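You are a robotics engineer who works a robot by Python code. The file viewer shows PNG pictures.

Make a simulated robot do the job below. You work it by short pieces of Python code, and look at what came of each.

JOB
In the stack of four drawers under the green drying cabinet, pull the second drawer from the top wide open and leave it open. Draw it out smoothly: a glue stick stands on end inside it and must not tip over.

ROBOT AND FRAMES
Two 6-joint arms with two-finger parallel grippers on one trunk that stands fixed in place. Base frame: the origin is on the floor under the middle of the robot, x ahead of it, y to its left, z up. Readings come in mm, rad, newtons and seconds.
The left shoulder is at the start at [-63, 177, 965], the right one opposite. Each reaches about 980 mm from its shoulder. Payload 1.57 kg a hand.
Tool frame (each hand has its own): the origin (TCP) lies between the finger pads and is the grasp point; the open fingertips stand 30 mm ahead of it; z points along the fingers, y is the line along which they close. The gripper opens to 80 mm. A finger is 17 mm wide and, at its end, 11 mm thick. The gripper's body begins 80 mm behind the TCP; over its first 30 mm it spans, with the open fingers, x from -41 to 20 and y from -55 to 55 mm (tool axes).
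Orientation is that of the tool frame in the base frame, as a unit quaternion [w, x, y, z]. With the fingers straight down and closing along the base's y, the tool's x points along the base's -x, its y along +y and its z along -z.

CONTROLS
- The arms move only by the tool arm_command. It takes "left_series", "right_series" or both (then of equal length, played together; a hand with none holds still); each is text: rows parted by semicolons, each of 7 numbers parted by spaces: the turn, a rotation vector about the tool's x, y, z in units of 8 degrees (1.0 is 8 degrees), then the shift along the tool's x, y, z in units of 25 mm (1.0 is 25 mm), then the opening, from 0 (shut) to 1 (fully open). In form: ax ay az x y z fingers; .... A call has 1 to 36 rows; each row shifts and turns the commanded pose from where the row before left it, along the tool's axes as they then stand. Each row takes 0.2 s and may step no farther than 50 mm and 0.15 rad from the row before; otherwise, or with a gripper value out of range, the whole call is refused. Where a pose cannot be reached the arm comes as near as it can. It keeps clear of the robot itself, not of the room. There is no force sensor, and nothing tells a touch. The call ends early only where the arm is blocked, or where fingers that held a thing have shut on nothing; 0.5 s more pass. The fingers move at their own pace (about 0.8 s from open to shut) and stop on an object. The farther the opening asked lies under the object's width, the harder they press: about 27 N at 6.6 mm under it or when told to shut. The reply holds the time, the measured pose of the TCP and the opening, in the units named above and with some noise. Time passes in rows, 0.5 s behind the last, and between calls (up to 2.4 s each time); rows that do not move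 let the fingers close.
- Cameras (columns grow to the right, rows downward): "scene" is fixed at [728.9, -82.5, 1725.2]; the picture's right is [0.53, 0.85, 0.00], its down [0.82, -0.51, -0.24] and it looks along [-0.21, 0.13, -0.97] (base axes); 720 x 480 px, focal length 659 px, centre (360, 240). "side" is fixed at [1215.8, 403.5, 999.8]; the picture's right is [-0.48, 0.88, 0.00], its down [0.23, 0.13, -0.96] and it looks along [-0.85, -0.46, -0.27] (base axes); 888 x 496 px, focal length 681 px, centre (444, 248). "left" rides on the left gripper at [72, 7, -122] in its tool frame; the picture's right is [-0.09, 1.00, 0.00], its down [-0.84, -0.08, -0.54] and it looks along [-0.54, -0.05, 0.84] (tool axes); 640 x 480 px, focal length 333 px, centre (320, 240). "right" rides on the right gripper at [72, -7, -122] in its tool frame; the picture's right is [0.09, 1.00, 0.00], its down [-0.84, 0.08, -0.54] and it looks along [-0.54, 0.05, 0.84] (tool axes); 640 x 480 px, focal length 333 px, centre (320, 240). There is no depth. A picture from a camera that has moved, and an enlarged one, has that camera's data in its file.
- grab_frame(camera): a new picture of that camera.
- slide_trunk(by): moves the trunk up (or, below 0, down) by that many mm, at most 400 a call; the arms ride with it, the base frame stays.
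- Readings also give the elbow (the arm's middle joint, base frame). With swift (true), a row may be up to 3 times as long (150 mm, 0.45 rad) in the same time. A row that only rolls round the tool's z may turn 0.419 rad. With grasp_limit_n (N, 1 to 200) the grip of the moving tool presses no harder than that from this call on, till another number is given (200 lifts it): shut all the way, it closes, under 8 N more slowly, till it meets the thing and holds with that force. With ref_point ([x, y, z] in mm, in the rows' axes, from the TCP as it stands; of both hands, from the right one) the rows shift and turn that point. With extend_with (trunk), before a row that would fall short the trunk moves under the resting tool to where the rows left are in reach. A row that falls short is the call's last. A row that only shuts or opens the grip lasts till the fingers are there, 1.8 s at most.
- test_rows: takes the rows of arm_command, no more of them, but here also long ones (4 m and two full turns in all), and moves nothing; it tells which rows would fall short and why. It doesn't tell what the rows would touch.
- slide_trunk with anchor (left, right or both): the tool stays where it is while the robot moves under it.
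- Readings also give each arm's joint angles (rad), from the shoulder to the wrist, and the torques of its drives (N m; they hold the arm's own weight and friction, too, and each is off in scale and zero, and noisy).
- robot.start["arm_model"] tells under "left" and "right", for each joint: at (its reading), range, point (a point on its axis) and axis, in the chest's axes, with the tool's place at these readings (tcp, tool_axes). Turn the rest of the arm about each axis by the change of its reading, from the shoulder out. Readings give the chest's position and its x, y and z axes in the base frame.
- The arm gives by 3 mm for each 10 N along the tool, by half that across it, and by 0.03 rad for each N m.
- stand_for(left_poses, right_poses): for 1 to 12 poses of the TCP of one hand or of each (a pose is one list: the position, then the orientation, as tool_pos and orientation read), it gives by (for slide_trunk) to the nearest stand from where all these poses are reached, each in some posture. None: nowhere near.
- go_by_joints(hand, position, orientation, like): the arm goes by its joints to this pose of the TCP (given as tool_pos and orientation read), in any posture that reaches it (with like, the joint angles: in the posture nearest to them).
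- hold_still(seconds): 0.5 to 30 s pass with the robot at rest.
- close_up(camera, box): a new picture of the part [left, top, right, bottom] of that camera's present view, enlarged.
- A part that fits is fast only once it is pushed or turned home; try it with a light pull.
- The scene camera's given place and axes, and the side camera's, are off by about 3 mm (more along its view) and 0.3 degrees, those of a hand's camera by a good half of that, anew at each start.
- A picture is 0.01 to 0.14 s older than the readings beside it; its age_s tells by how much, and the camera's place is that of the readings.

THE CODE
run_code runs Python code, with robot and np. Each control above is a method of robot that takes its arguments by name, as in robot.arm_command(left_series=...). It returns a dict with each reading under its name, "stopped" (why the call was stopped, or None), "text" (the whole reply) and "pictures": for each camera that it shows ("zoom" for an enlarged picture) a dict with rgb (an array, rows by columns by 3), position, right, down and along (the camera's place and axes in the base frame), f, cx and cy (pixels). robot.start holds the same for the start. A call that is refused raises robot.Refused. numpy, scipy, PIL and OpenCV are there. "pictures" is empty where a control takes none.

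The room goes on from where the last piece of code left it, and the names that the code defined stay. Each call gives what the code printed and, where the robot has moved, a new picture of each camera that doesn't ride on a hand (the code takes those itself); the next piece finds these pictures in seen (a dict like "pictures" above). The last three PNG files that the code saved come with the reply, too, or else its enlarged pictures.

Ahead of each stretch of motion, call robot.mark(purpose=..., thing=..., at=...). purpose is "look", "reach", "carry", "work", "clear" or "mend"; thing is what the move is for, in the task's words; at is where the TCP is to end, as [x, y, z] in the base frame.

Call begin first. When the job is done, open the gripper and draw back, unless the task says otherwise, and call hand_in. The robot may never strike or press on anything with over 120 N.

Request:
begin()

```text
The code runs in /workdir/runs/start0.
time_s: 0.0
left_tool_pos: [402.7, 196.5, 901.3]
left_orientation: [0.0, 0.0, 1.0, 0.0]
left_gripper_width: 80.1
left_joint angles: [0.047, 0.108, 0.0, 1.929, 0.007, 1.408, -0.049]
left_joint torques: [0.04, -13.77, 1.02, -6.44, -0.13, 0.0, 0.01]
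left_elbow: [27.6, 177.9, 1296.9]
right_tool_pos: [331.8, -111.0, 882.0]
right_orientation: [0.0, 0.0, 1.0, 0.0]
right_gripper_width: 80.1
right_joint angles: [-0.176, -0.024, 0.0, 2.04, -0.028, 1.412, 0.18]
right_joint torques: [-0.28, -9.72, 1.17, -10.29, 0.07, 0.12, 0.18]
right_elbow: [-15.0, -177.7, 1304.7]
trunk travel left (down, up): [-249.0, 79.0]
chest position: [-93.6, 0.8, 968.7]
chest axes: [[0.987, 0.0, -0.1608], [0.0, 1.0, 0.0], [0.1608, 0.0, 0.987]]
at 0 s; pictures: scene, side
```

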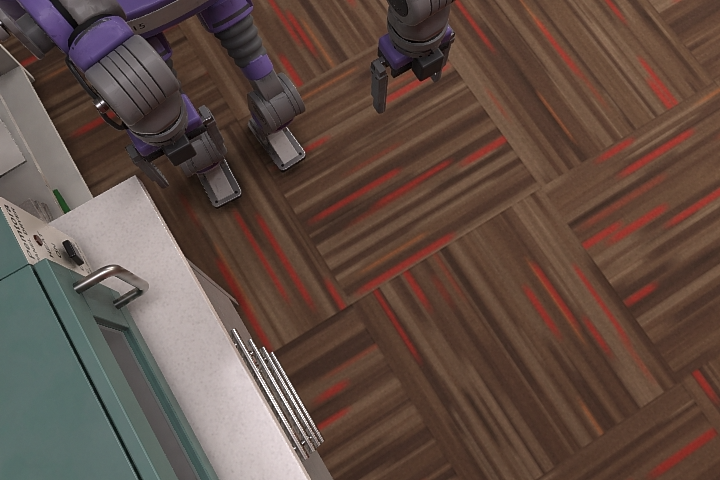

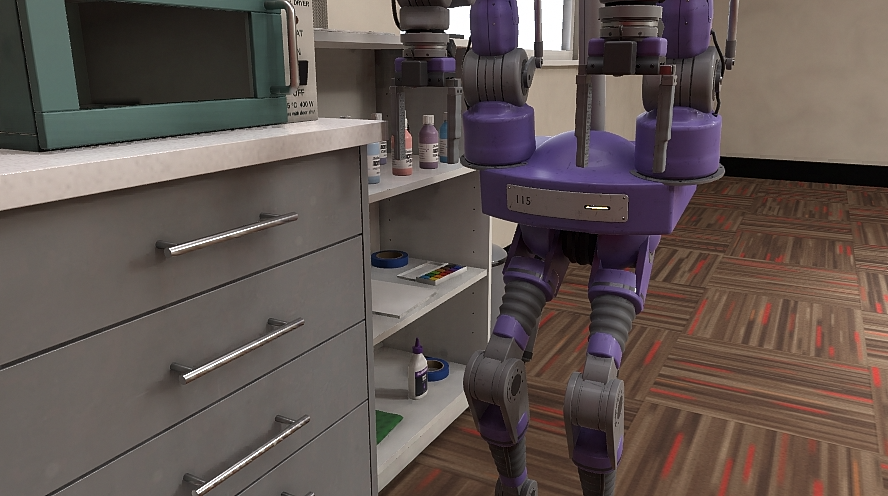

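```python
from PIL import Image
import json
s=robot.start
print(s.keys())
print(s['text'])
print(s['arm_model'])
for k,v in s['pictures'].items():
    print(k,{a:b for a,b in v.items() if a!='rgb'})
    Image.fromarray(v['rgb']).save(f'{k}0.jpg')
r=robot.close_up(camera='side',box=[130,180,370,496])
z1=r['pictures']['zoom'];print({a:b for a,b in z1.items() if a!='rgb'}, z1['rgb'].shape)
r=robot.close_up(camera='scene',box=[200,310,360,480])
z2=r['pictures']['zoom'];print({a:b for a,b in z2.items() if a!='rgb'}, z2['rgb'].shape)
```

```text
dict_keys(['stopped', 'text', 'time_s', 'left_tool_pos', 'left_orientation', 'left_gripper_width', 'left_joint angles', 'left_joint torques', 'left_elbow', 'right_tool_pos', 'right_orientation', 'right_gripper_width', 'right_joint angles', 'right_joint torques', 'right_elbow', 'trunk travel left (down, up)', 'chest position', 'chest axes', 'pictures', 'arm_model'])
time_s: 0.0
left_tool_pos: [402.7, 196.5, 901.3]
left_orientation: [0.0, 0.0, 1.0, 0.0]
left_gripper_width: 80.1
left_joint angles: [0.047, 0.108, 0.0, 1.929, 0.007, 1.408, -0.049]
left_joint torques: [0.04, -13.77, 1.02, -6.44, -0.13, 0.0, 0.01]
left_elbow: [27.6, 177.9, 1296.9]
right_tool_pos: [331.8, -111.0, 882.0]
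right_orientation: [0.0, 0.0, 1.0, 0.0]
right_gripper_width: 80.1
right_joint angles: [-0.176, -0.024, 0.0, 2.04, -0.028, 1.412, 0.18]
right_joint torques: [-0.28, -9.72, 1.17, -10.29, 0.07, 0.12, 0.18]
right_elbow: [-15.0, -177.7, 1304.7]
trunk travel left (down, up): [-249.0, 79.0]
chest position: [-93.6, 0.8, 968.7]
chest axes: [[0.987, 0.0, -0.1608], [0.0, 1.0, 0.0], [0.1608, 0.0, 0.987]]
{'left': {'at': [0.04765, 0.10891, 0.0, 1.92824, 0.00768, 1.40778, -0.04817], 'range': [[-2.25147, 2.25147], [-0.90757, 1.46608], [0.0, 0.0], [0.48869, 2.9147], [-2.86234, 2.86234], [-2.00713, 2.00713], [-3.00197, 3.00197]], 'point': [[30.0, 176.6, -161.9], [30.0, 176.6, 0.0], [41.2, 177.1, 102.4], [67.3, 178.3, 341.2], [363.7, 192.5, 230.3], [463.6, 197.3, 230.3], [474.2, 197.3, 166.2]], 'axis': [[0.0, 0.0, 1.0], [0.0, 0.0, 0.0], [0.0, 0.0, 0.0], [0.0, 0.0, 0.0], [-0.9989, -0.0477, 0.0], [-0.0477, 0.9988, -0.0076], [-0.1624, -0.0002, 0.9867]], 'slides': [False, False, False, False, False, False, False], 'tcp': [499.3, 197.3, 13.2], 'tool_axes': [[-0.9867, -0.0001, -0.1624], [-0.0001, 1.0, 0.0002], [0.1624, 0.0002, -0.9867]]}, 'right': {'at': [-0.17715, -0.02443, 0.0, 2.04099, -0.0288, 1.4118, 0.17925], 'range': [[-2.25147, 2.25147], [-0.90757, 1.46608], [0.0, 0.0], [0.48869, 2.9147], [-2.86234, 2.86234], [-2.00713, 2.00713], [-3.00197, 3.00197]], 'point': [[30.0, -176.6, -161.9], [30.0, -176.6, 0.0], [27.5, -177.0, 102.9], [21.8, -178.0, 343.1], [299.8, -128.3, 199.6], [398.2, -110.7, 199.6], [408.7, -110.7, 135.4]], 'axis': [[0.0, 0.0, -1.0], [0.0, 0.0, 0.0], [0.0, 0.0, 0.0], [0.0, 0.0, 0.0], [0.9844, 0.1761, 0.0], [-0.1761, 0.984, -0.0287], [0.1609, 0.0, -0.987]], 'slides': [False, False, False, False, False, False, False], 'tcp': [433.6, -110.7, -17.6], 'tool_axes': [[-0.987, -0.0001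, -0.1609], [-0.0001, 1.0, 0.0], [0.1609, 0.0, -0.987]]}}
scene {'position': array([ 728.9,  -82.5, 1725.2]), 'right': array([0.5264, 0.8503, 0.    ]), 'down': array([ 0.8247, -0.5106, -0.2432]), 'along': array([-0.2068,  0.128 , -0.97  ]), 'f': 659.4, 'cx': 360.0, 'cy': 240.0, 'age_s': 0.097}
right {'position': array([ 260.9, -118.6, 1005.6]), 'right': array([-0.0928,  0.9956,  0.0011]), 'down': array([0.837 , 0.0774, 0.5417]), 'along': array([ 0.5392,  0.0511, -0.8406]), 'f': 333.0, 'cx': 320.0, 'cy': 240.0, 'age_s': 0.031}
left {'position': array([ 328.9,  203.3, 1024.3]), 'right': array([9.190e-02, 9.958e-01, 1.000e-04]), 'down': array([ 0.8369, -0.0773,  0.5418]), 'along': array([ 0.5395, -0.0498, -0.8405]), 'f': 333.0, 'cx': 320.0, 'cy': 240.0, 'age_s': 0.04}
side {'position': array([1215.8,  403.5,  999.8]), 'right': array([-0.4801,  0.8772,  0.    ]), 'down': array([ 0.233 ,  0.1275, -0.9641]), 'along': array([-0.8457, -0.4629, -0.2656]), 'f': 681.4, 'cx': 444.0, 'cy': 248.0, 'age_s': 0.062}
{'position': array([1215.8,  403.5,  999.8]), 'right': array([-0.4801,  0.8772,  0.    ]), 'down': array([ 0.233 ,  0.1275, -0.9641]), 'along': array([-0.8457, -0.4629, -0.2656]), 'f': 1069.5, 'cx': 696.9, 'cy': 106.7, 'age_s': 0.062} (496, 888, 3)
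{'position': array([ 728.9,  -82.5, 1725.2]), 'right': array([0.5264, 0.8503, 0.    ]), 'down': array([ 0.8247, -0.5106, -0.2432]), 'along': array([-0.2068,  0.128 , -0.97  ]), 'f': 1861.8, 'cx': 585.9, 'cy': -197.6, 'age_s': 0.097} (480, 720, 3)
at 0 s; pictures: 002_zoom.png, 003_zoom.png
```

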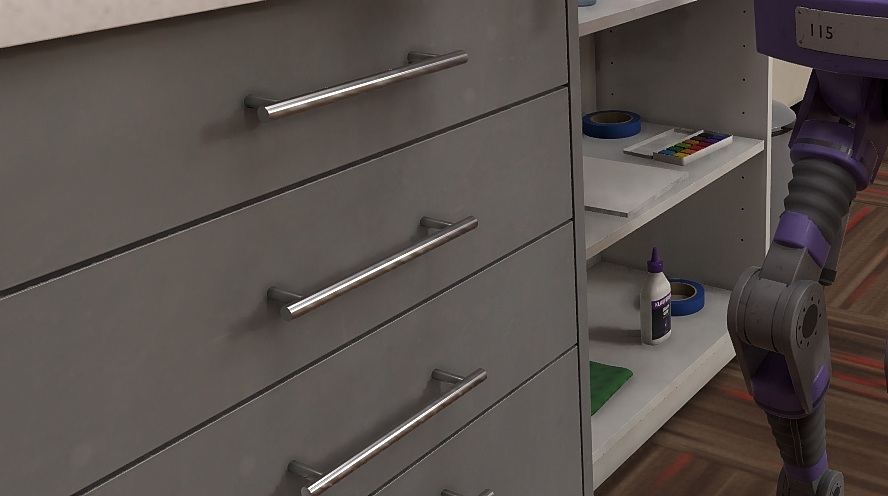

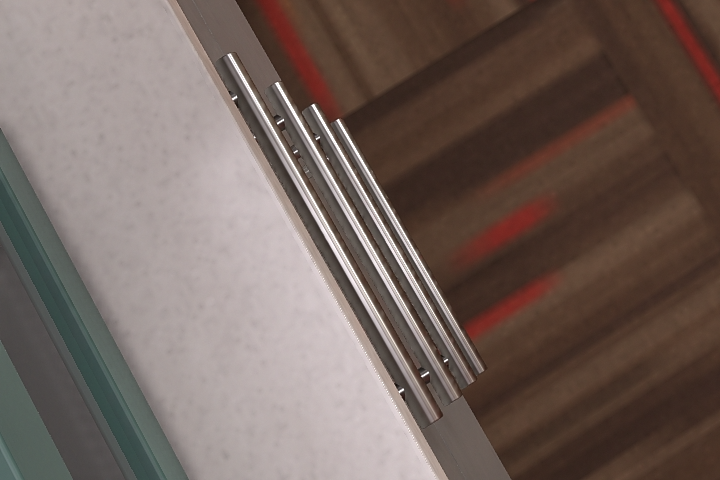

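```python
def ray(c,u,v):
    d=c['along']+c['right']*(u-c['cx'])/c['f']+c['down']*(v-c['cy'])/c['f']
    return np.array(c['position'],float),d/np.linalg.norm(d)
def tri(*obs):
    A=np.zeros((3,3));b=np.zeros(3);rs=[]
    for c,u,v in obs:
        p,d=ray(c,u,v);M=np.eye(3)-np.outer(d,d);A+=M;b+=M@p;rs.append((p,M))
    x=np.linalg.solve(A,b)
    return x.round(1),[round(float(np.linalg.norm(M@(x-p))),1) for p,M in rs]
def proj(c,P):
    d=np.array(P,float)-c['position'];z=d@c['along']
    return np.array([c['cx']+c['f']*(d@c['right'])/z,c['cy']+c['f']*(d@c['down'])/z])
def plane(c,u,v,ax,val):
    p,d=ray(c,u,v);return (p+d*(val-p[ax])/d[ax]).round(1)
for n,a,b in [('1n',(264,114),(433,418)),('1f',(465,56),(229,56)),('2n',(287,314),(453,399)),('2f',(475,221),(277,85)),('3n',(306,493),(468,383)),('3f',(484,373),(311,106)),('4f',(490,493),(337,121))]:
    print(n,tri((z1,*a),(z2,*b)))
Image.fromarray(s['pictures']['right']['rgb']).save('r0.png')
Image.fromarray(s['pictures']['left']['rgb']).save('l0.png')
r=robot.close_up(camera='side',box=[160,300,320,400])
z3=r['pictures']['zoom'];Image.fromarray(z3['rgb']).save('z3.png')
```

```text
1n (array([ 749.8, -180.3,  804.9]), [1.4, 1.4])
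1f (array([ 550.1, -178.8,  805.4]), [0.5, 0.5])
2n (array([ 749.6, -181. ,  658. ]), [0.6, 0.6])
2f (array([ 550.3, -178.6,  659.8]), [0.3, 0.3])
3n (array([ 749.4, -181.8,  512. ]), [1.0, 1.0])
3f (array([ 548.9, -179.8,  512.8]), [0.3, 0.3])
4f (array([ 549.8, -179.6,  388.9]), [0.8, 0.8])
at 0 s; pictures: r0.png, l0.png, z3.png
```

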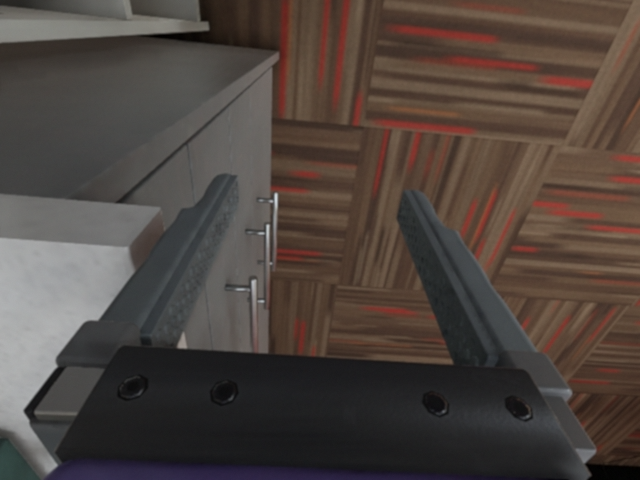

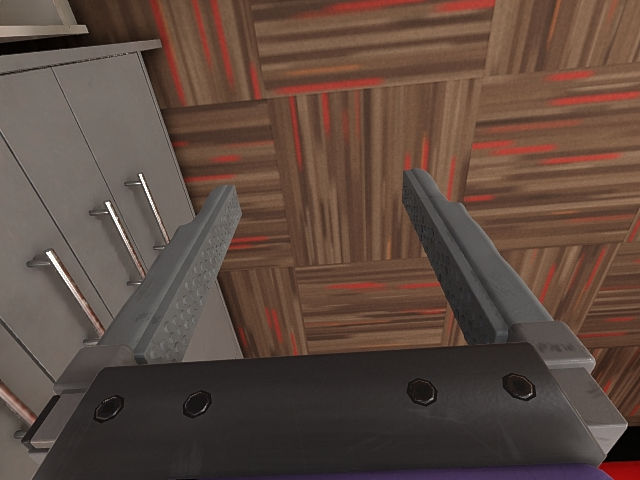

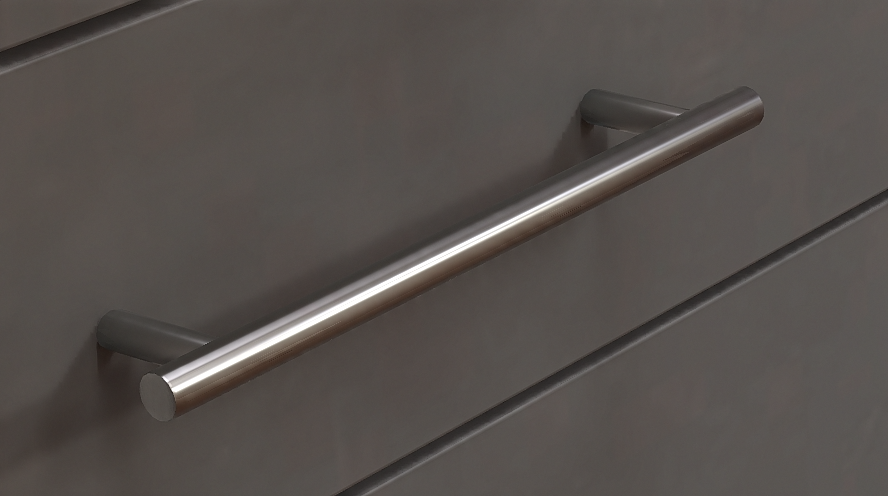

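```python
from scipy.spatial.transform import Rotation as R
sd=s['pictures']['side'];sc=s['pictures']['scene'];L0=s['pictures']['left'];R0=s['pictures']['right']
print('bar ends',plane(z3,157,397,2,659),plane(z3,750,106,2,659))
print('post bases',plane(z3,109,331,2,659),plane(z3,592,107,2,659))
print('counter corner',tri((sd,386,121),(sc,137,176)), tri((sd,386,121),(sc,137,176),(R0,128,246)))
print('2f left',tri((L0,49,251),(z1,475,221),(z2,277,85)), tri((R0,254,278),(L0,49,251)))
for nm,(u,v) in dict(d12far=(361,234),d23far=(365,320),d34far=(368,400),d12near=(0,367),top=(358,147)).items():
    print(nm,plane(sd,u,v,1,-214))
def quat(Rm):
    q=R.from_matrix(Rm).as_quat();return [q[3],q[0],q[1],q[2]]
def rot(q): return R.from_quat([q[1],q[2],q[3],q[0]]).as_matrix()
def ori(yaw,pitch,flip=1):
    # fingers toward -y, yawed toward +x in the jaws' plane; jaw plane pitched down about the bar
    a=np.radians(yaw);p=np.radians(pitch)
    f=np.array([0,-np.cos(p),-np.sin(p)])
    z=f*np.cos(a)+np.array([1,0,0])*np.sin(a)
    y=flip*np.array([0,np.sin(p),-np.cos(p)])
    return np.c_[np.cross(y,z),y,z]
for yaw in (0,15,30,45):
  for pitch in (0,15,30):
    Rm=ori(yaw,pitch)
    ps=[[650,y,659]+quat(Rm) for y in (-180,-80,20,120,220,270)]
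    a=robot.stand_for(left_poses=ps)
    print(yaw,pitch,a['text'])
```

```text
bar ends [ 751.7 -180.5  659. ] [ 551.2 -179.9  659. ]
post bases [ 733.4 -217.6  659. ] [ 572.5 -217.2  659. ]
counter corner (array([ 330.5, -179.2,  910.8]), [2.6, 2.6]) (array([ 330.6, -178.9,  910.6]), [2.8, 2.5, 0.6])
2f left (array([ 548.9, -179.5,  658.7]), [1.4, 0.6, 1.5]) (array([ 547.9, -178.9,  661.1]), [1.4, 1.4])
d12far [ 361.3 -214.   734.6]
d23far [ 358.2 -214.   588.1]
d34far [ 357.1 -214.   442.2]
d12near [ 915.5 -214.   735.1]
top [ 361.6 -214.   871.9]
0 0 by: None
0 15 by: None
0 30 by: None
15 0 by: None
15 15 by: None
15 30 by: -200.0
30 0 by: -200.0
30 15 by: -200.0
30 30 by: -200.0
45 0 by: -200.0
45 15 by: -200.0
45 30 by: -200.0
at 0 s; pictures: scene, side
```

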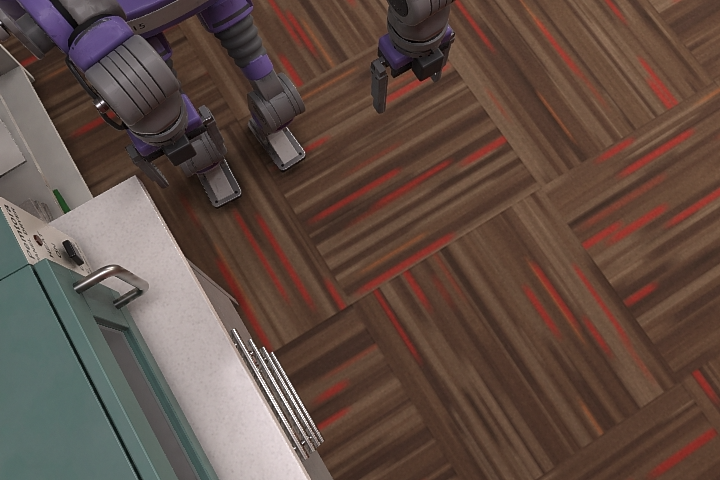

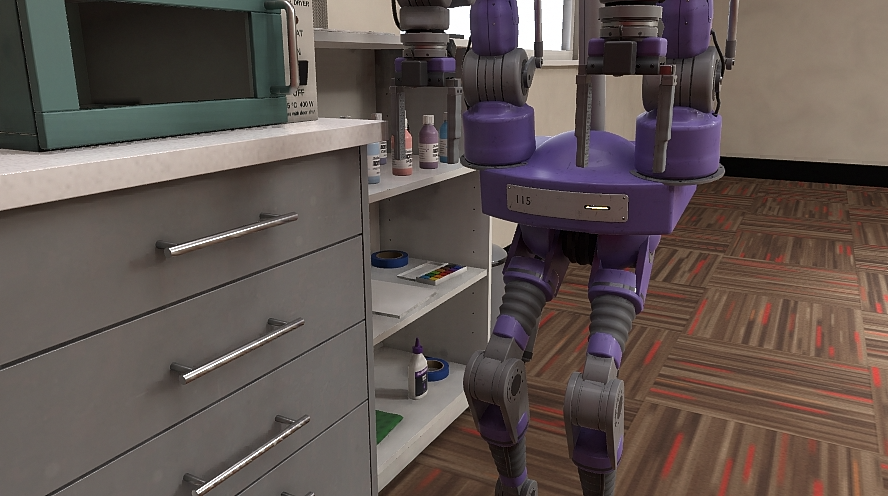

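```python
for x in (630,650):
 for yaw,pitch in ((20,10),(25,10),(25,20),(30,10),(35,15),(35,30),(45,45)):
    Rm=ori(yaw,pitch)
    out=[]
    for ys in ((-175,),(20,),(270,),(-175,-80,20,120,220,270,350)):
        out.append(robot.stand_for(left_poses=[[x,y,659]+quat(Rm) for y in ys])['by'])
    print(x,yaw,pitch,out)
print('cab side floor',plane(R0,278,52,2,0),plane(R0,130,38,2,0))
print('shelf',plane(sd,491,330,1,-330), 'floor corner', plane(R0,208,30,2,0))
print('feet',plane(sc,228,203,2,20),plane(sc,293,163,2,20))
print('oven',plane(sd,40,152,2,910),plane(sd,318,120,2,910),plane(sd,0,148,2,910))
r=robot.close_up(camera='side',box=[280,0,560,200])
r=robot.close_up(camera='scene',box=[0,0,330,300])
```

```text
630 20 10 [-200.0, -200.0, -200.0, None]
630 25 10 [-200.0, -200.0, -200.0, -200.0]
630 25 20 [-200.0, -200.0, -200.0, -200.0]
630 30 10 [-200.0, -200.0, -200.0, -200.0]
630 35 15 [-200.0, -100.0, -200.0, -200.0]
630 35 30 [-200.0, 0.0, -200.0, -200.0]
630 45 45 [-100.0, 0.0, 0.0, -200.0]
650 20 10 [-200.0, -200.0, -200.0, None]
650 25 10 [-200.0, -200.0, -200.0, None]
650 25 20 [-200.0, -200.0, -200.0, -200.0]
650 30 10 [-200.0, -200.0, -200.0, -200.0]
650 35 15 [-200.0, -200.0, -200.0, -200.0]
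650 35 30 [-200.0, -100.0, -200.0, -200.0]
650 45 45 [-200.0, 0.0, -100.0, -200.0]
cab side floor [ 329.6 -222.2    0. ] [ 333.5 -603.3    0. ]
shelf [-396.5 -330.   276.6] floor corner [ 297.1 -401.4    0. ]
feet [  89.8 -106.7   20. ] [ 83.1 100.8  20. ]
oven [ 804.8 -289.1  910. ] [ 364.8 -286.3  910. ] [ 805.5 -358.5  910. ]
at 0 s; pictures: scene, side, 074_zoom.png, 075_zoom.png
```

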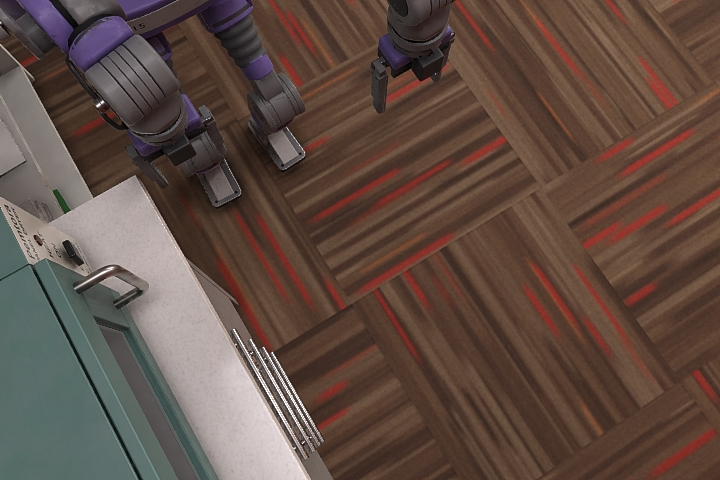

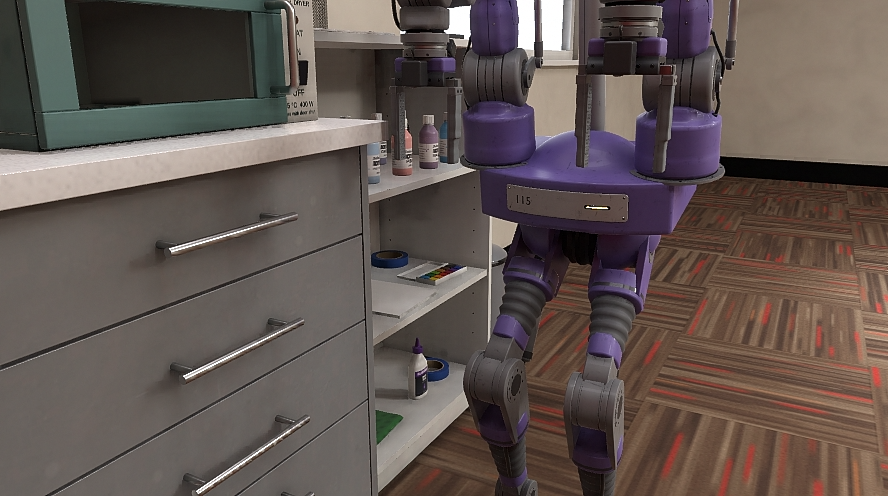

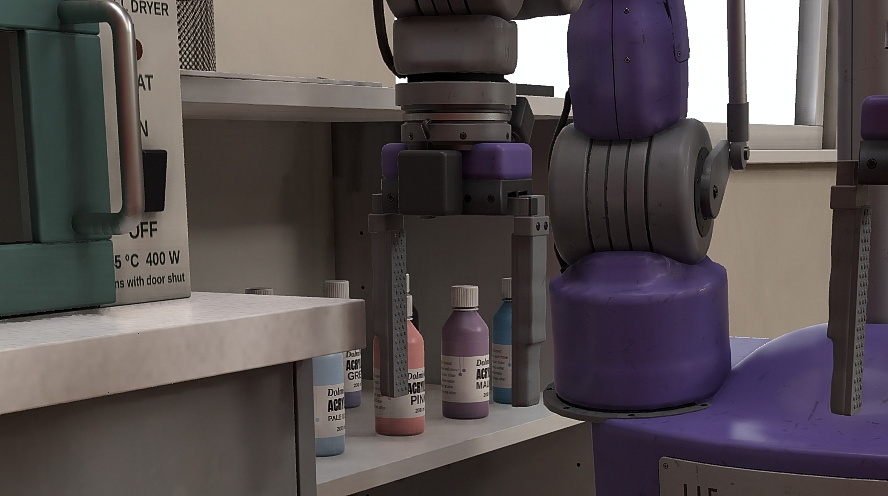

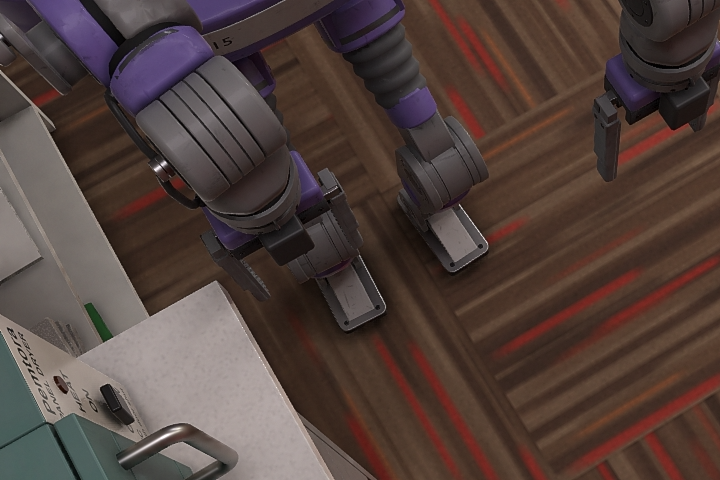

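```python
robot.mark(purpose='reach',thing='handle of the second drawer from the top',at=[645,-172,660])
st=robot.slide_trunk(by=-200,anchor='right')
print(st['text'])
```

```text
time_s: 3.5
left_tool_pos: [402.4, 197.1, 702.7]
left_orientation: [0.0, 0.0, 1.0, 0.0]
left_gripper_width: 80.1
left_joint angles: [0.049, 0.019, 0.0, 1.812, 0.012, 1.33, -0.051]
left_joint torques: [0.14, -14.27, 1.01, -6.79, -0.13, -0.04, 0.0]
left_elbow: [24.7, 176.8, 1090.3]
right_tool_pos: [331.9, -110.9, 884.2]
right_orientation: [0.0, 0.0, 1.0, 0.0]
right_gripper_width: 80.1
right_joint angles: [-0.215, -0.271, 0.0, 1.262, -0.052, 1.337, 0.22]
right_joint torques: [-0.64, -8.59, 1.18, -12.5, 0.06, 0.03, 0.19]
right_elbow: [-72.6, -198.8, 1102.2]
trunk travel left (down, up): [-49.0, 279.0]
chest position: [-93.7, -0.3, 768.2]
chest axes: [[0.9714, 0.0, -0.2373], [0.0, 1.0, 0.0], [0.2373, 0.0, 0.9714]]
at 4 s; pictures: scene, side
```

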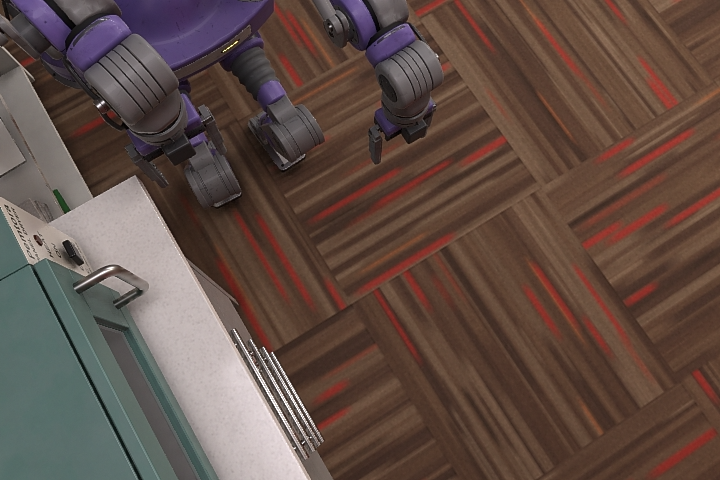

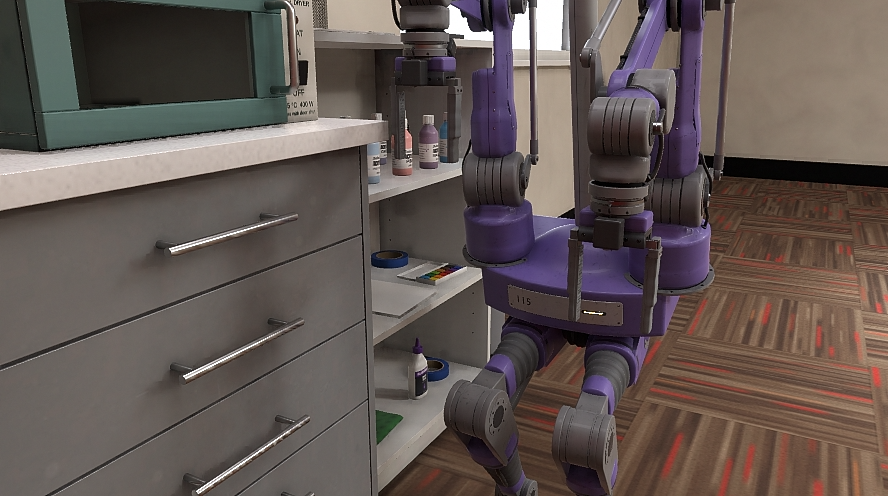

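```python
def rows_from(p0,R0_,poses):
    out=[];p=np.array(p0,float);Rc=R0_.copy()
    for P,Rn,g in poses:
        rv=R.from_matrix(Rc.T@Rn).as_rotvec()/np.radians(8)
        d=Rc.T@(np.array(P)-p)/25
        out.append(' '.join(f'{v:.5f}' for v in [*rv,*d,g]))
        p=np.array(P,float);Rc=Rn
    return '; '.join(out)
def slerp(Ra,Rb,t): return Ra@R.from_rotvec(t*R.from_matrix(Ra.T@Rb).as_rotvec()).as_matrix()
def sm(t):
    t=np.clip(t,0,1);return t*t*(3-2*t)
bar=np.array([650.,-180.,659.])
def approach(Rg,n=20):
    p0=np.array(st['left_tool_pos']);Ra=rot(st['left_orientation'])
    G=bar-10*Rg[:,2];pre=G-60*Rg[:,2]
    c=pre-110*Rg[:,2]
    ps=[]
    for i in range(1,n+1):
        t=sm(i/n)
        ps.append(((1-t)**2*p0+2*t*(1-t)*c+t*t*pre,slerp(Ra,Rg,sm(i/(n-1))),1-0.5*t))
    return p0,Ra,G,pre,ps
for yaw,pitch in ((25,15),(30,15),(30,20),(35,15)):
    Rg=ori(yaw,pitch)
    p0,Ra,G,pre,ps=approach(Rg)
    ps2=ps+[(G,Rg,.5)]+[(G+[0,d,0],Rg,.5) for d in range(50,601,50)]
    print(yaw,pitch,G.round(1),robot.test_rows(left_series=rows_from(p0,Ra,ps2))['text'])
```

```text
25 15 [ 645.8 -171.2  661.3] left hand would fall short: row 33 (row 33: the arm is stretched; short by 8.0 mm and 0.0 rad; no clear posture reaches the last pose from here; it does with the tool turned by [0.0, -0.07, 0.244] rad about the base axes; with extend_with the robot looks for a place from which the rows are in reach)
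30 15 [ 645.  -171.6  661.2] every row is in reach
30 20 [ 645.  -171.9  662. ] every row is in reach
35 15 [ 644.3 -172.1  661.1] every row is in reach
at 4 s; pictures: scene, side
```

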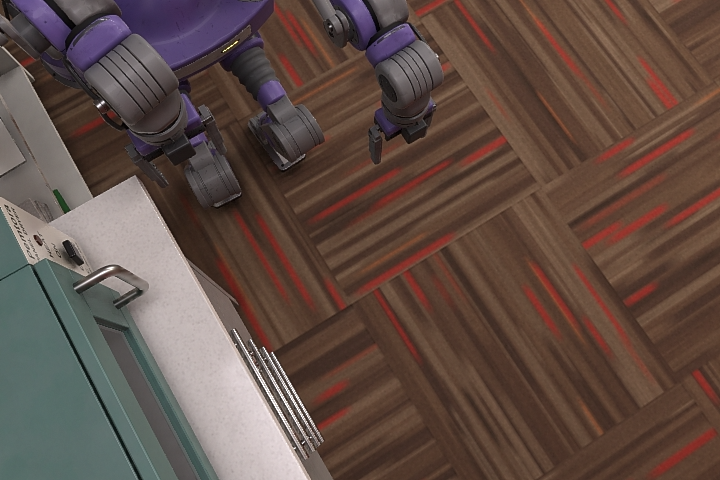

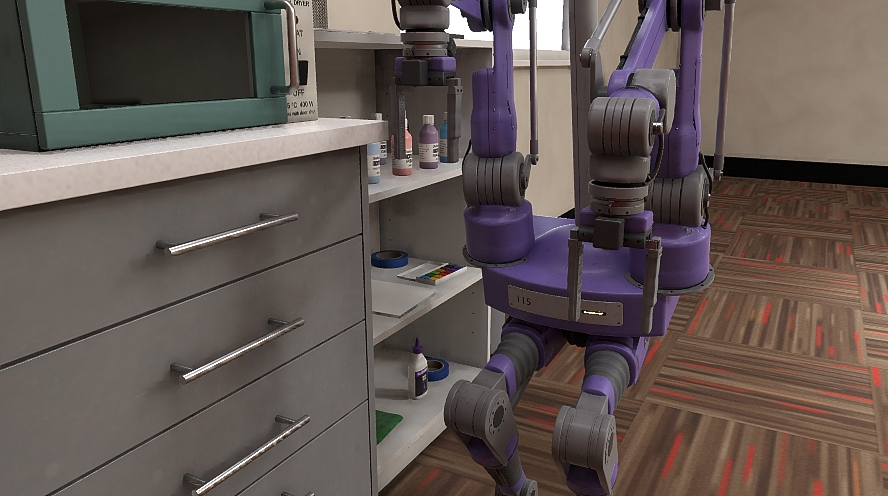

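```python
Rg=ori(30,15)
p0,Ra,G,pre,ps=approach(Rg,n=18)
rows=rows_from(p0,Ra,ps)
A=np.array([[float(x) for x in r_.split()] for r_ in rows.split(';')])
print(np.linalg.norm(A[:,:3],axis=1).max()*np.radians(8),np.linalg.norm(A[:,3:6],axis=1).max()*25)
robot.mark(purpose='reach',thing='handle of the second drawer from the top',at=G.round(1).tolist())
st=robot.arm_command(left_series=rows)
cmd=pre.copy()
print(st['text']);print(pre,quat(Rg))
L1=robot.grab_frame(camera='left')['pictures']['left'];Image.fromarray(L1['rgb']).save('l1.png')
z4=robot.close_up(camera='side',box=[150,260,450,430])['pictures']['zoom'];Image.fromarray(z4['rgb']).save('z4.png')
for P in ([550,-180,659],[650,-180,659],[750,-180,659],st['left_tool_pos']): print(P,proj(L1,P),proj(z4,P))
```

```text
0.12298236567406574 34.70099671659303
time_s: 7.5
left_tool_pos: [614.0, -120.4, 672.9]
left_orientation: [0.206, -0.158, 0.765, -0.589]
left_gripper_width: 41.0
left_joint angles: [-0.201, 0.649, 0.0, 2.155, 1.433, 0.801, -0.243]
left_joint torques: [-2.61, -23.31, 0.96, -5.76, 0.39, 0.02, 0.04]
left_elbow: [197.0, 133.5, 979.2]
right_tool_pos: [332.2, -110.2, 882.4]
right_orientation: [0.0, 0.0, 1.0, 0.0]
right_gripper_width: 80.1
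right_joint angles: [-0.213, -0.271, 0.0, 1.265, -0.052, 1.337, 0.22]
right_joint torques: [-0.23, -8.37, 1.22, -12.22, 0.1, 0.11, 0.15]
right_elbow: [-72.6, -198.8, 1102.2]
left joints allow a turn about the tool's z of: [2.618, -3.142]
trunk travel left (down, up): [-49.0, 279.0]
chest position: [-93.7, -0.3, 768.3]
chest axes: [[0.9714, 0.0, -0.2373], [0.0, 1.0, 0.0], [0.2373, 0.0, 0.9714]]
[ 615.         -121.44385874  674.69007076] [np.float64(0.20533495396307266), np.float64(-0.15755905175128304), np.float64(0.7663204807600037), np.float64(-0.5880183863281625)]
[550, -180, 659] [297.00940586 -14.48098834] [450.44750251 178.1534683 ]
[650, -180, 659] [319.96476041 171.90012414] [295.01426099 254.83751745]
[750, -180, 659] [328.91237747 244.54839521] [104.73889019 348.71116856]
[614.0, -120.4, 672.9] [324.37836688 231.79815635] [459.42134344 221.47451265]
at 8 s; pictures: scene, side, l1.png, z4.png
```

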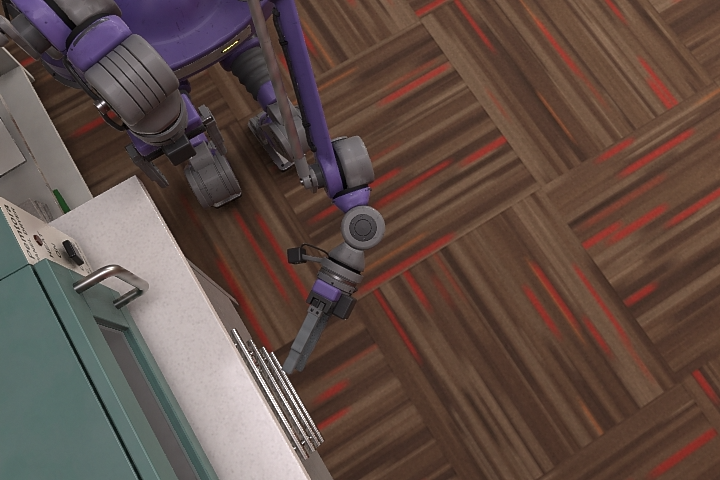

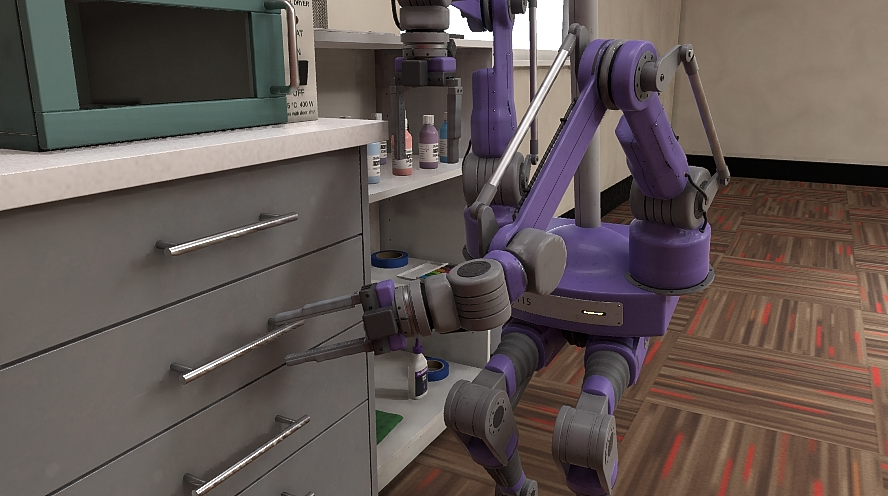

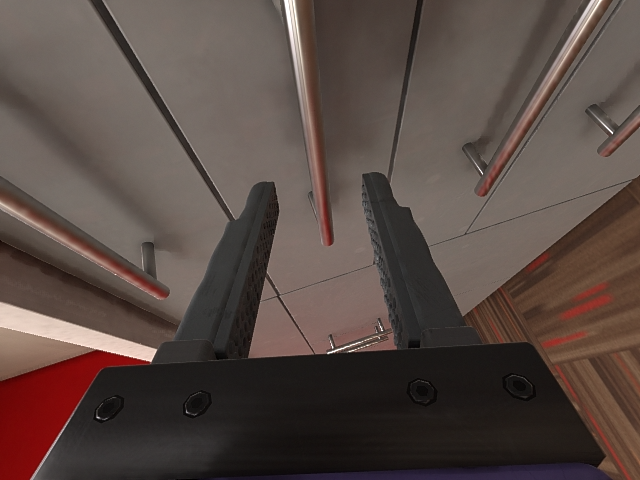

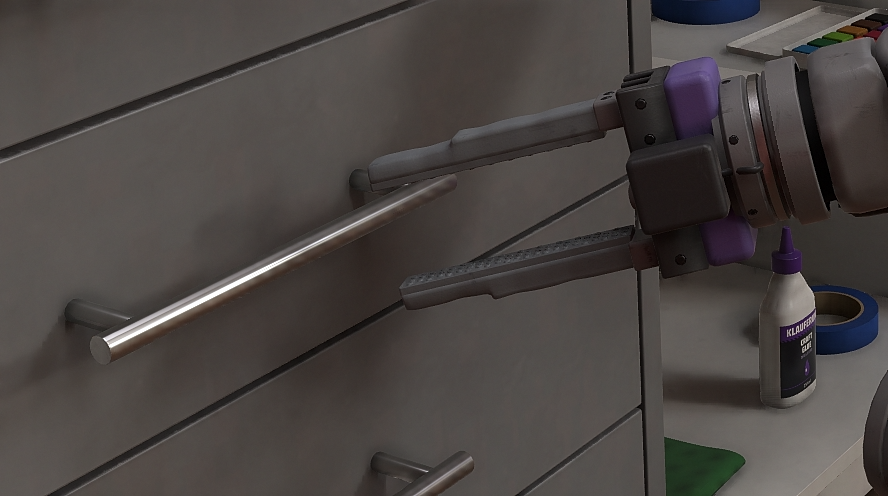

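```python
p=np.array(st['left_tool_pos']);Rc=rot(st['left_orientation'])
n=6
ps=[(p+(G-p)*sm(i/n),Rc,0.5-0.12*sm(i/n)) for i in range(1,n+1)]+[(G,Rc,0.0)]
st=robot.arm_command(left_series=rows_from(p,Rc,ps))
print(st['text']);print(G)
L2=robot.grab_frame(camera='left')['pictures']['left'];Image.fromarray(L2['rgb']).save('l2.png')
z5=robot.close_up(camera='side',box=[150,280,390,420])['pictures']['zoom'];Image.fromarray(z5['rgb']).save('z5.png')
g0=st
```

```text
time_s: 9.8
left_tool_pos: [646.1, -171.7, 661.2]
left_orientation: [0.205, -0.157, 0.767, -0.587]
left_gripper_width: 11.3
left_joint angles: [-0.269, 0.771, 0.0, 2.07, 1.422, 0.735, -0.229]
left_joint torques: [-3.14, -25.92, 1.04, -6.9, 0.89, 0.08, 0.03]
left_elbow: [218.4, 115.0, 946.4]
right_tool_pos: [332.4, -110.2, 882.4]
right_orientation: [0.0, 0.0, 1.0, 0.0]
right_gripper_width: 80.1
right_joint angles: [-0.213, -0.271, 0.0, 1.264, -0.052, 1.337, 0.22]
right_joint torques: [-0.36, -8.27, 1.15, -12.18, 0.07, 0.09, 0.16]
right_elbow: [-72.6, -198.8, 1102.2]
left joints allow a turn about the tool's z of: [2.793, -3.142]
trunk travel left (down, up): [-49.0, 279.0]
chest position: [-93.6, -0.3, 768.3]
chest axes: [[0.9714, 0.0, -0.2375], [0.0, 1.0, 0.0], [0.2375, 0.0, 0.9714]]
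[ 645.         -171.63483696  661.24143868]
at 10 s; pictures: scene, side, l2.png, z5.png
```

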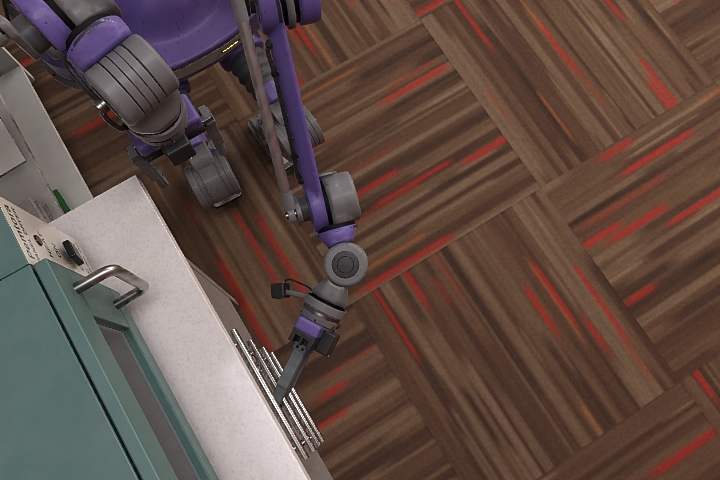

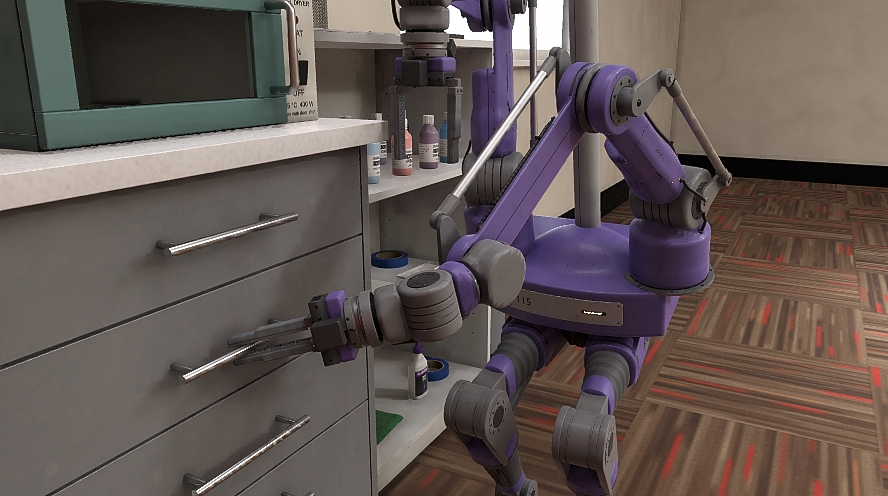

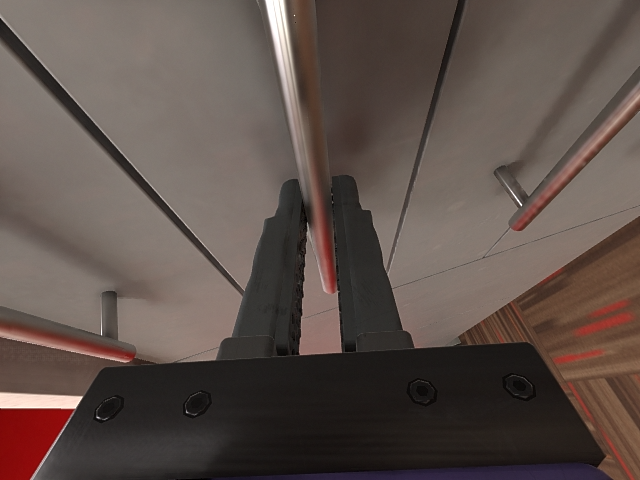

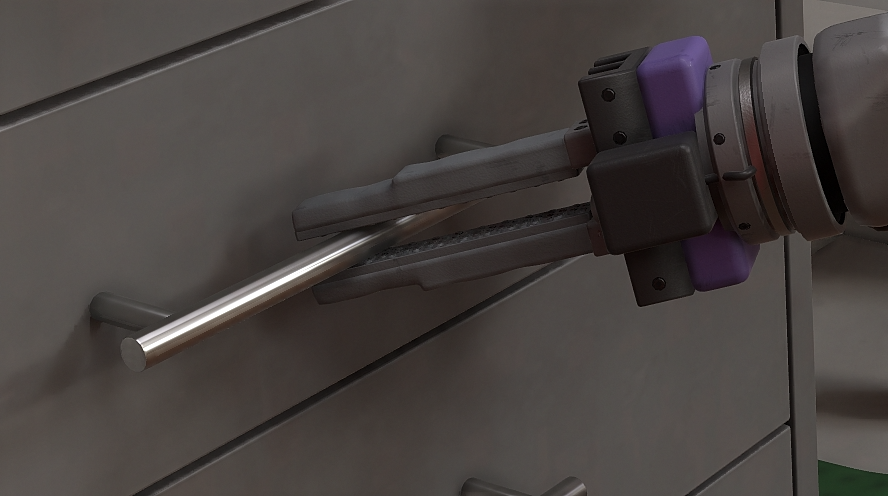

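```python
def pull(dist,n,up,down,g=0.0):
    p=np.array(st['left_tool_pos']);Rc=Rg
    i=np.arange(n)+0.5
    w=sm(i/up)*sm((n-i)/down);d=np.cumsum(w)/w.sum()*dist
    print('peak mm/s',w.max()/w.sum()*dist/0.2)
    return rows_from(p,Rc,[(p+[0,x,0],Rc,g) for x in d])
robot.mark(purpose='work',thing='second drawer from the top',at=[646,68,661])
st=robot.arm_command(left_series=pull(240,34,10,5))
print(st['text']);g1=st
L3=robot.grab_frame(camera='left')['pictures']['left'];Image.fromarray(L3['rgb']).save('l3.png')
R3=robot.grab_frame(camera='right')['pictures']['right'];Image.fromarray(R3['rgb']).save('r3.png')
```

```text
peak mm/s 45.283018867924525
time_s: 16.9
left_tool_pos: [645.6, 67.1, 660.9]
left_orientation: [0.203, -0.156, 0.767, -0.588]
left_gripper_width: 11.3
left_joint angles: [0.124, 0.728, 0.0, 2.107, 1.459, 1.131, -0.291]
left_joint torques: [4.92, -25.6, 0.96, -7.81, 1.92, -0.66, 0.02]
left_elbow: [216.2, 205.6, 955.1]
right_tool_pos: [332.7, -111.0, 882.3]
right_orientation: [0.0, 0.0, 1.0, 0.0]
right_gripper_width: 80.1
right_joint angles: [-0.215, -0.269, 0.0, 1.265, -0.052, 1.337, 0.22]
right_joint torques: [-0.35, -8.34, 1.14, -12.26, 0.05, 0.11, 0.18]
right_elbow: [-72.6, -198.8, 1102.2]
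left joints allow a turn about the tool's z of: [2.618, -3.316]
trunk travel left (down, up): [-49.0, 279.0]
chest position: [-93.4, -0.4, 768.4]
chest axes: [[0.9713, 0.0, -0.2377], [0.0, 1.0, 0.0001], [0.2377, -0.0001, 0.9713]]
at 17 s; pictures: scene, side, l3.png, r3.png
```

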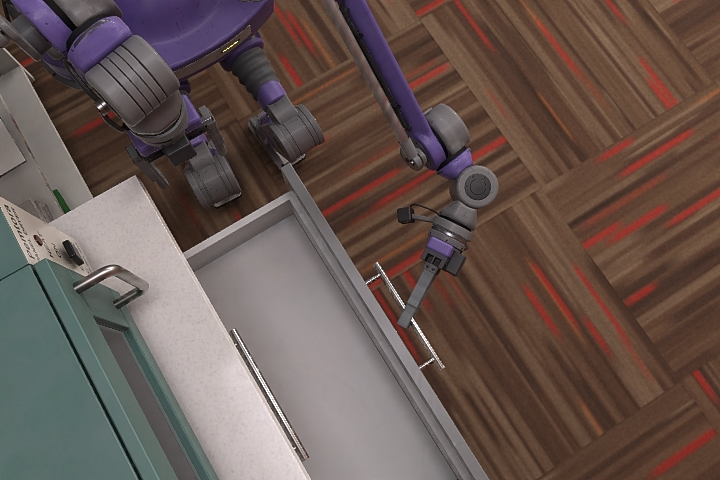

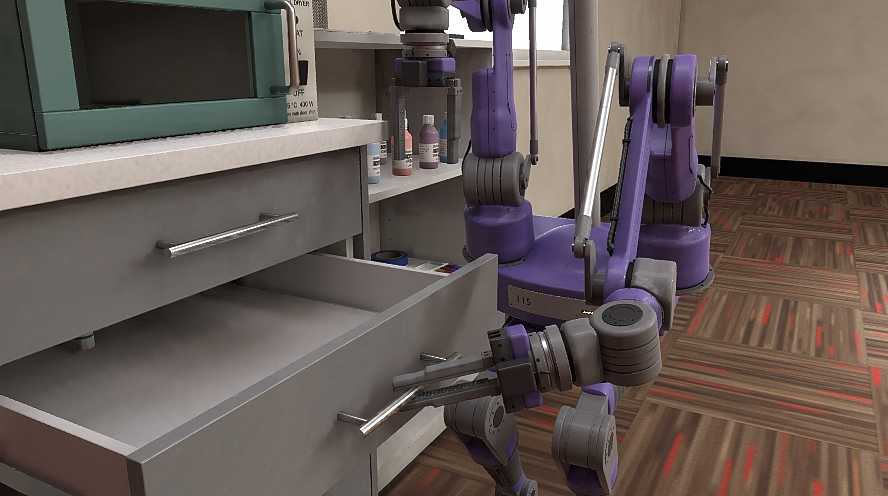

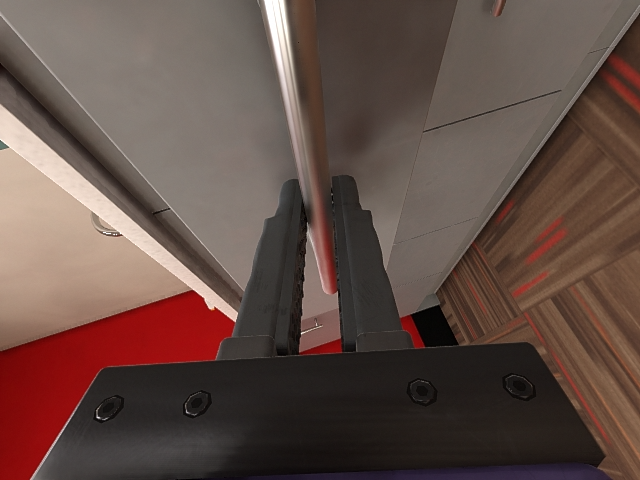

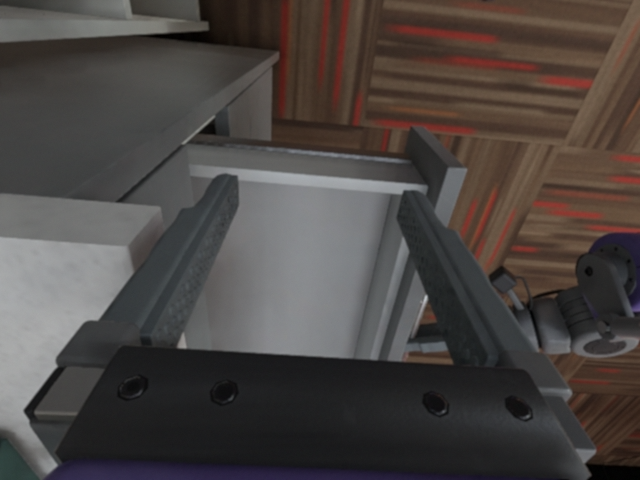

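```python
z6=robot.close_up(camera='side',box=[20,300,160,380])['pictures']['zoom'];Image.fromarray(z6['rgb']).save('z6.png')
z7=robot.close_up(camera='right',box=[160,90,480,230])['pictures']['zoom'];Image.fromarray(z7['rgb']).save('z7.png')
z8=robot.close_up(camera='side',box=[0,380,200,496])['pictures']['zoom'];Image.fromarray(np.clip(z8['rgb']*1.8,0,255).astype('uint8')).save('z8.png')
print('stick foot',plane(sd,84,347,2,612))
print('side seen to',plane(R0,0,46,0,331),plane(R0,60,42,0,331),plane(R0,120,39,0,331))
def pl(c,a,b):
    p,d1=ray(c,*a);_,d2=ray(c,*b);n=np.cross(d1,d2);n/=np.linalg.norm(n);return n,n@p
n1,c1=pl(L1,(0,382),(100,350));n2,c2=pl(L3,(0,350),(197,290))
print(n1,n2,np.linalg.solve(np.array([n1,n2,[0,0,1]]),[c1,c2,2000]))
```

```text
stick foot [ 682.2 -464.3  612. ]
side seen to [ 331.  -592.1  429.3] [ 331.  -593.6  290. ] [ 331.  -582.4   92.8]
[0.35281908 0.93567028 0.00631108] [0.43034134 0.90252015 0.01623902] [2396.77810638 -781.56673226 2000.        ]
at 17 s; pictures: z6.png, z7.png, z8.png
```

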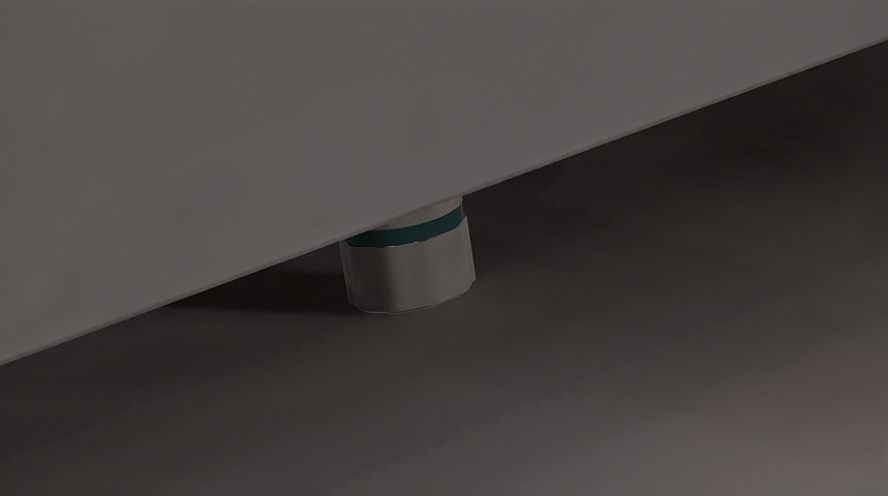

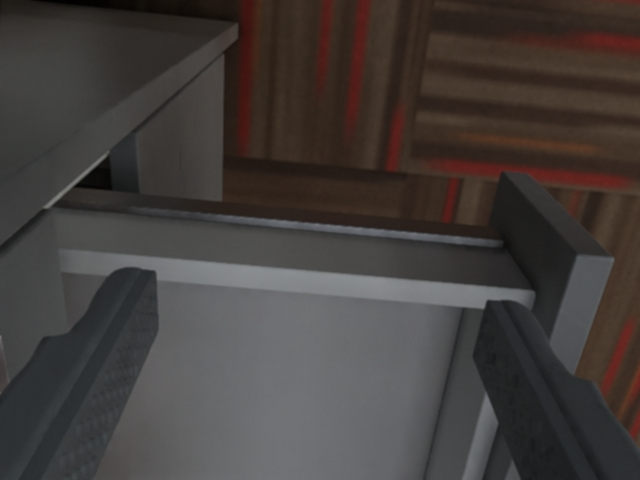

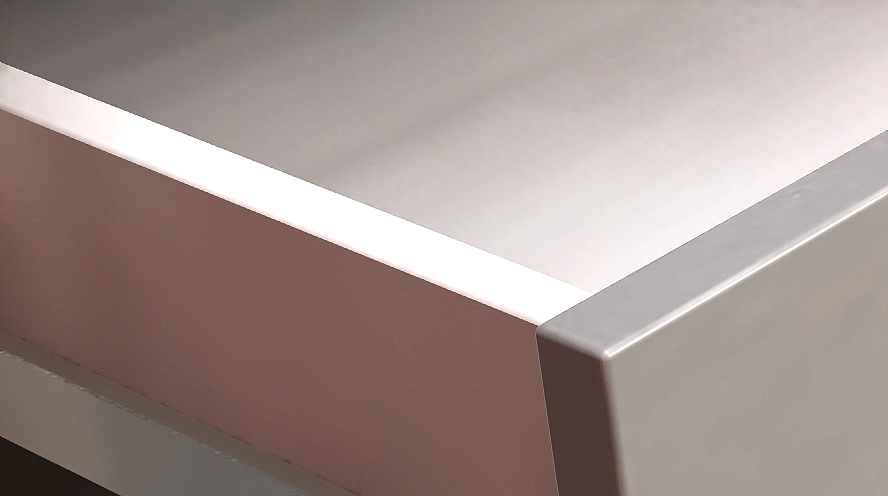

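```python
z9=robot.close_up(camera='side',box=[180,230,500,340])['pictures']['zoom'];Image.fromarray(np.clip(255*(z9['rgb']/255.)**0.6,0,255).astype('uint8')).save('z9.png')
z10=robot.close_up(camera='scene',box=[170,150,350,290])['pictures']['zoom'];Image.fromarray(z10['rgb']).save('z10.png')
z11=robot.close_up(camera='side',box=[0,260,260,400])['pictures']['zoom'];Image.fromarray(np.clip(z11['rgb']*2.5,0,255).astype('uint8')).save('z11.png')
```

```text
at 17 s; pictures: z9.png, z10.png, z11.png
```

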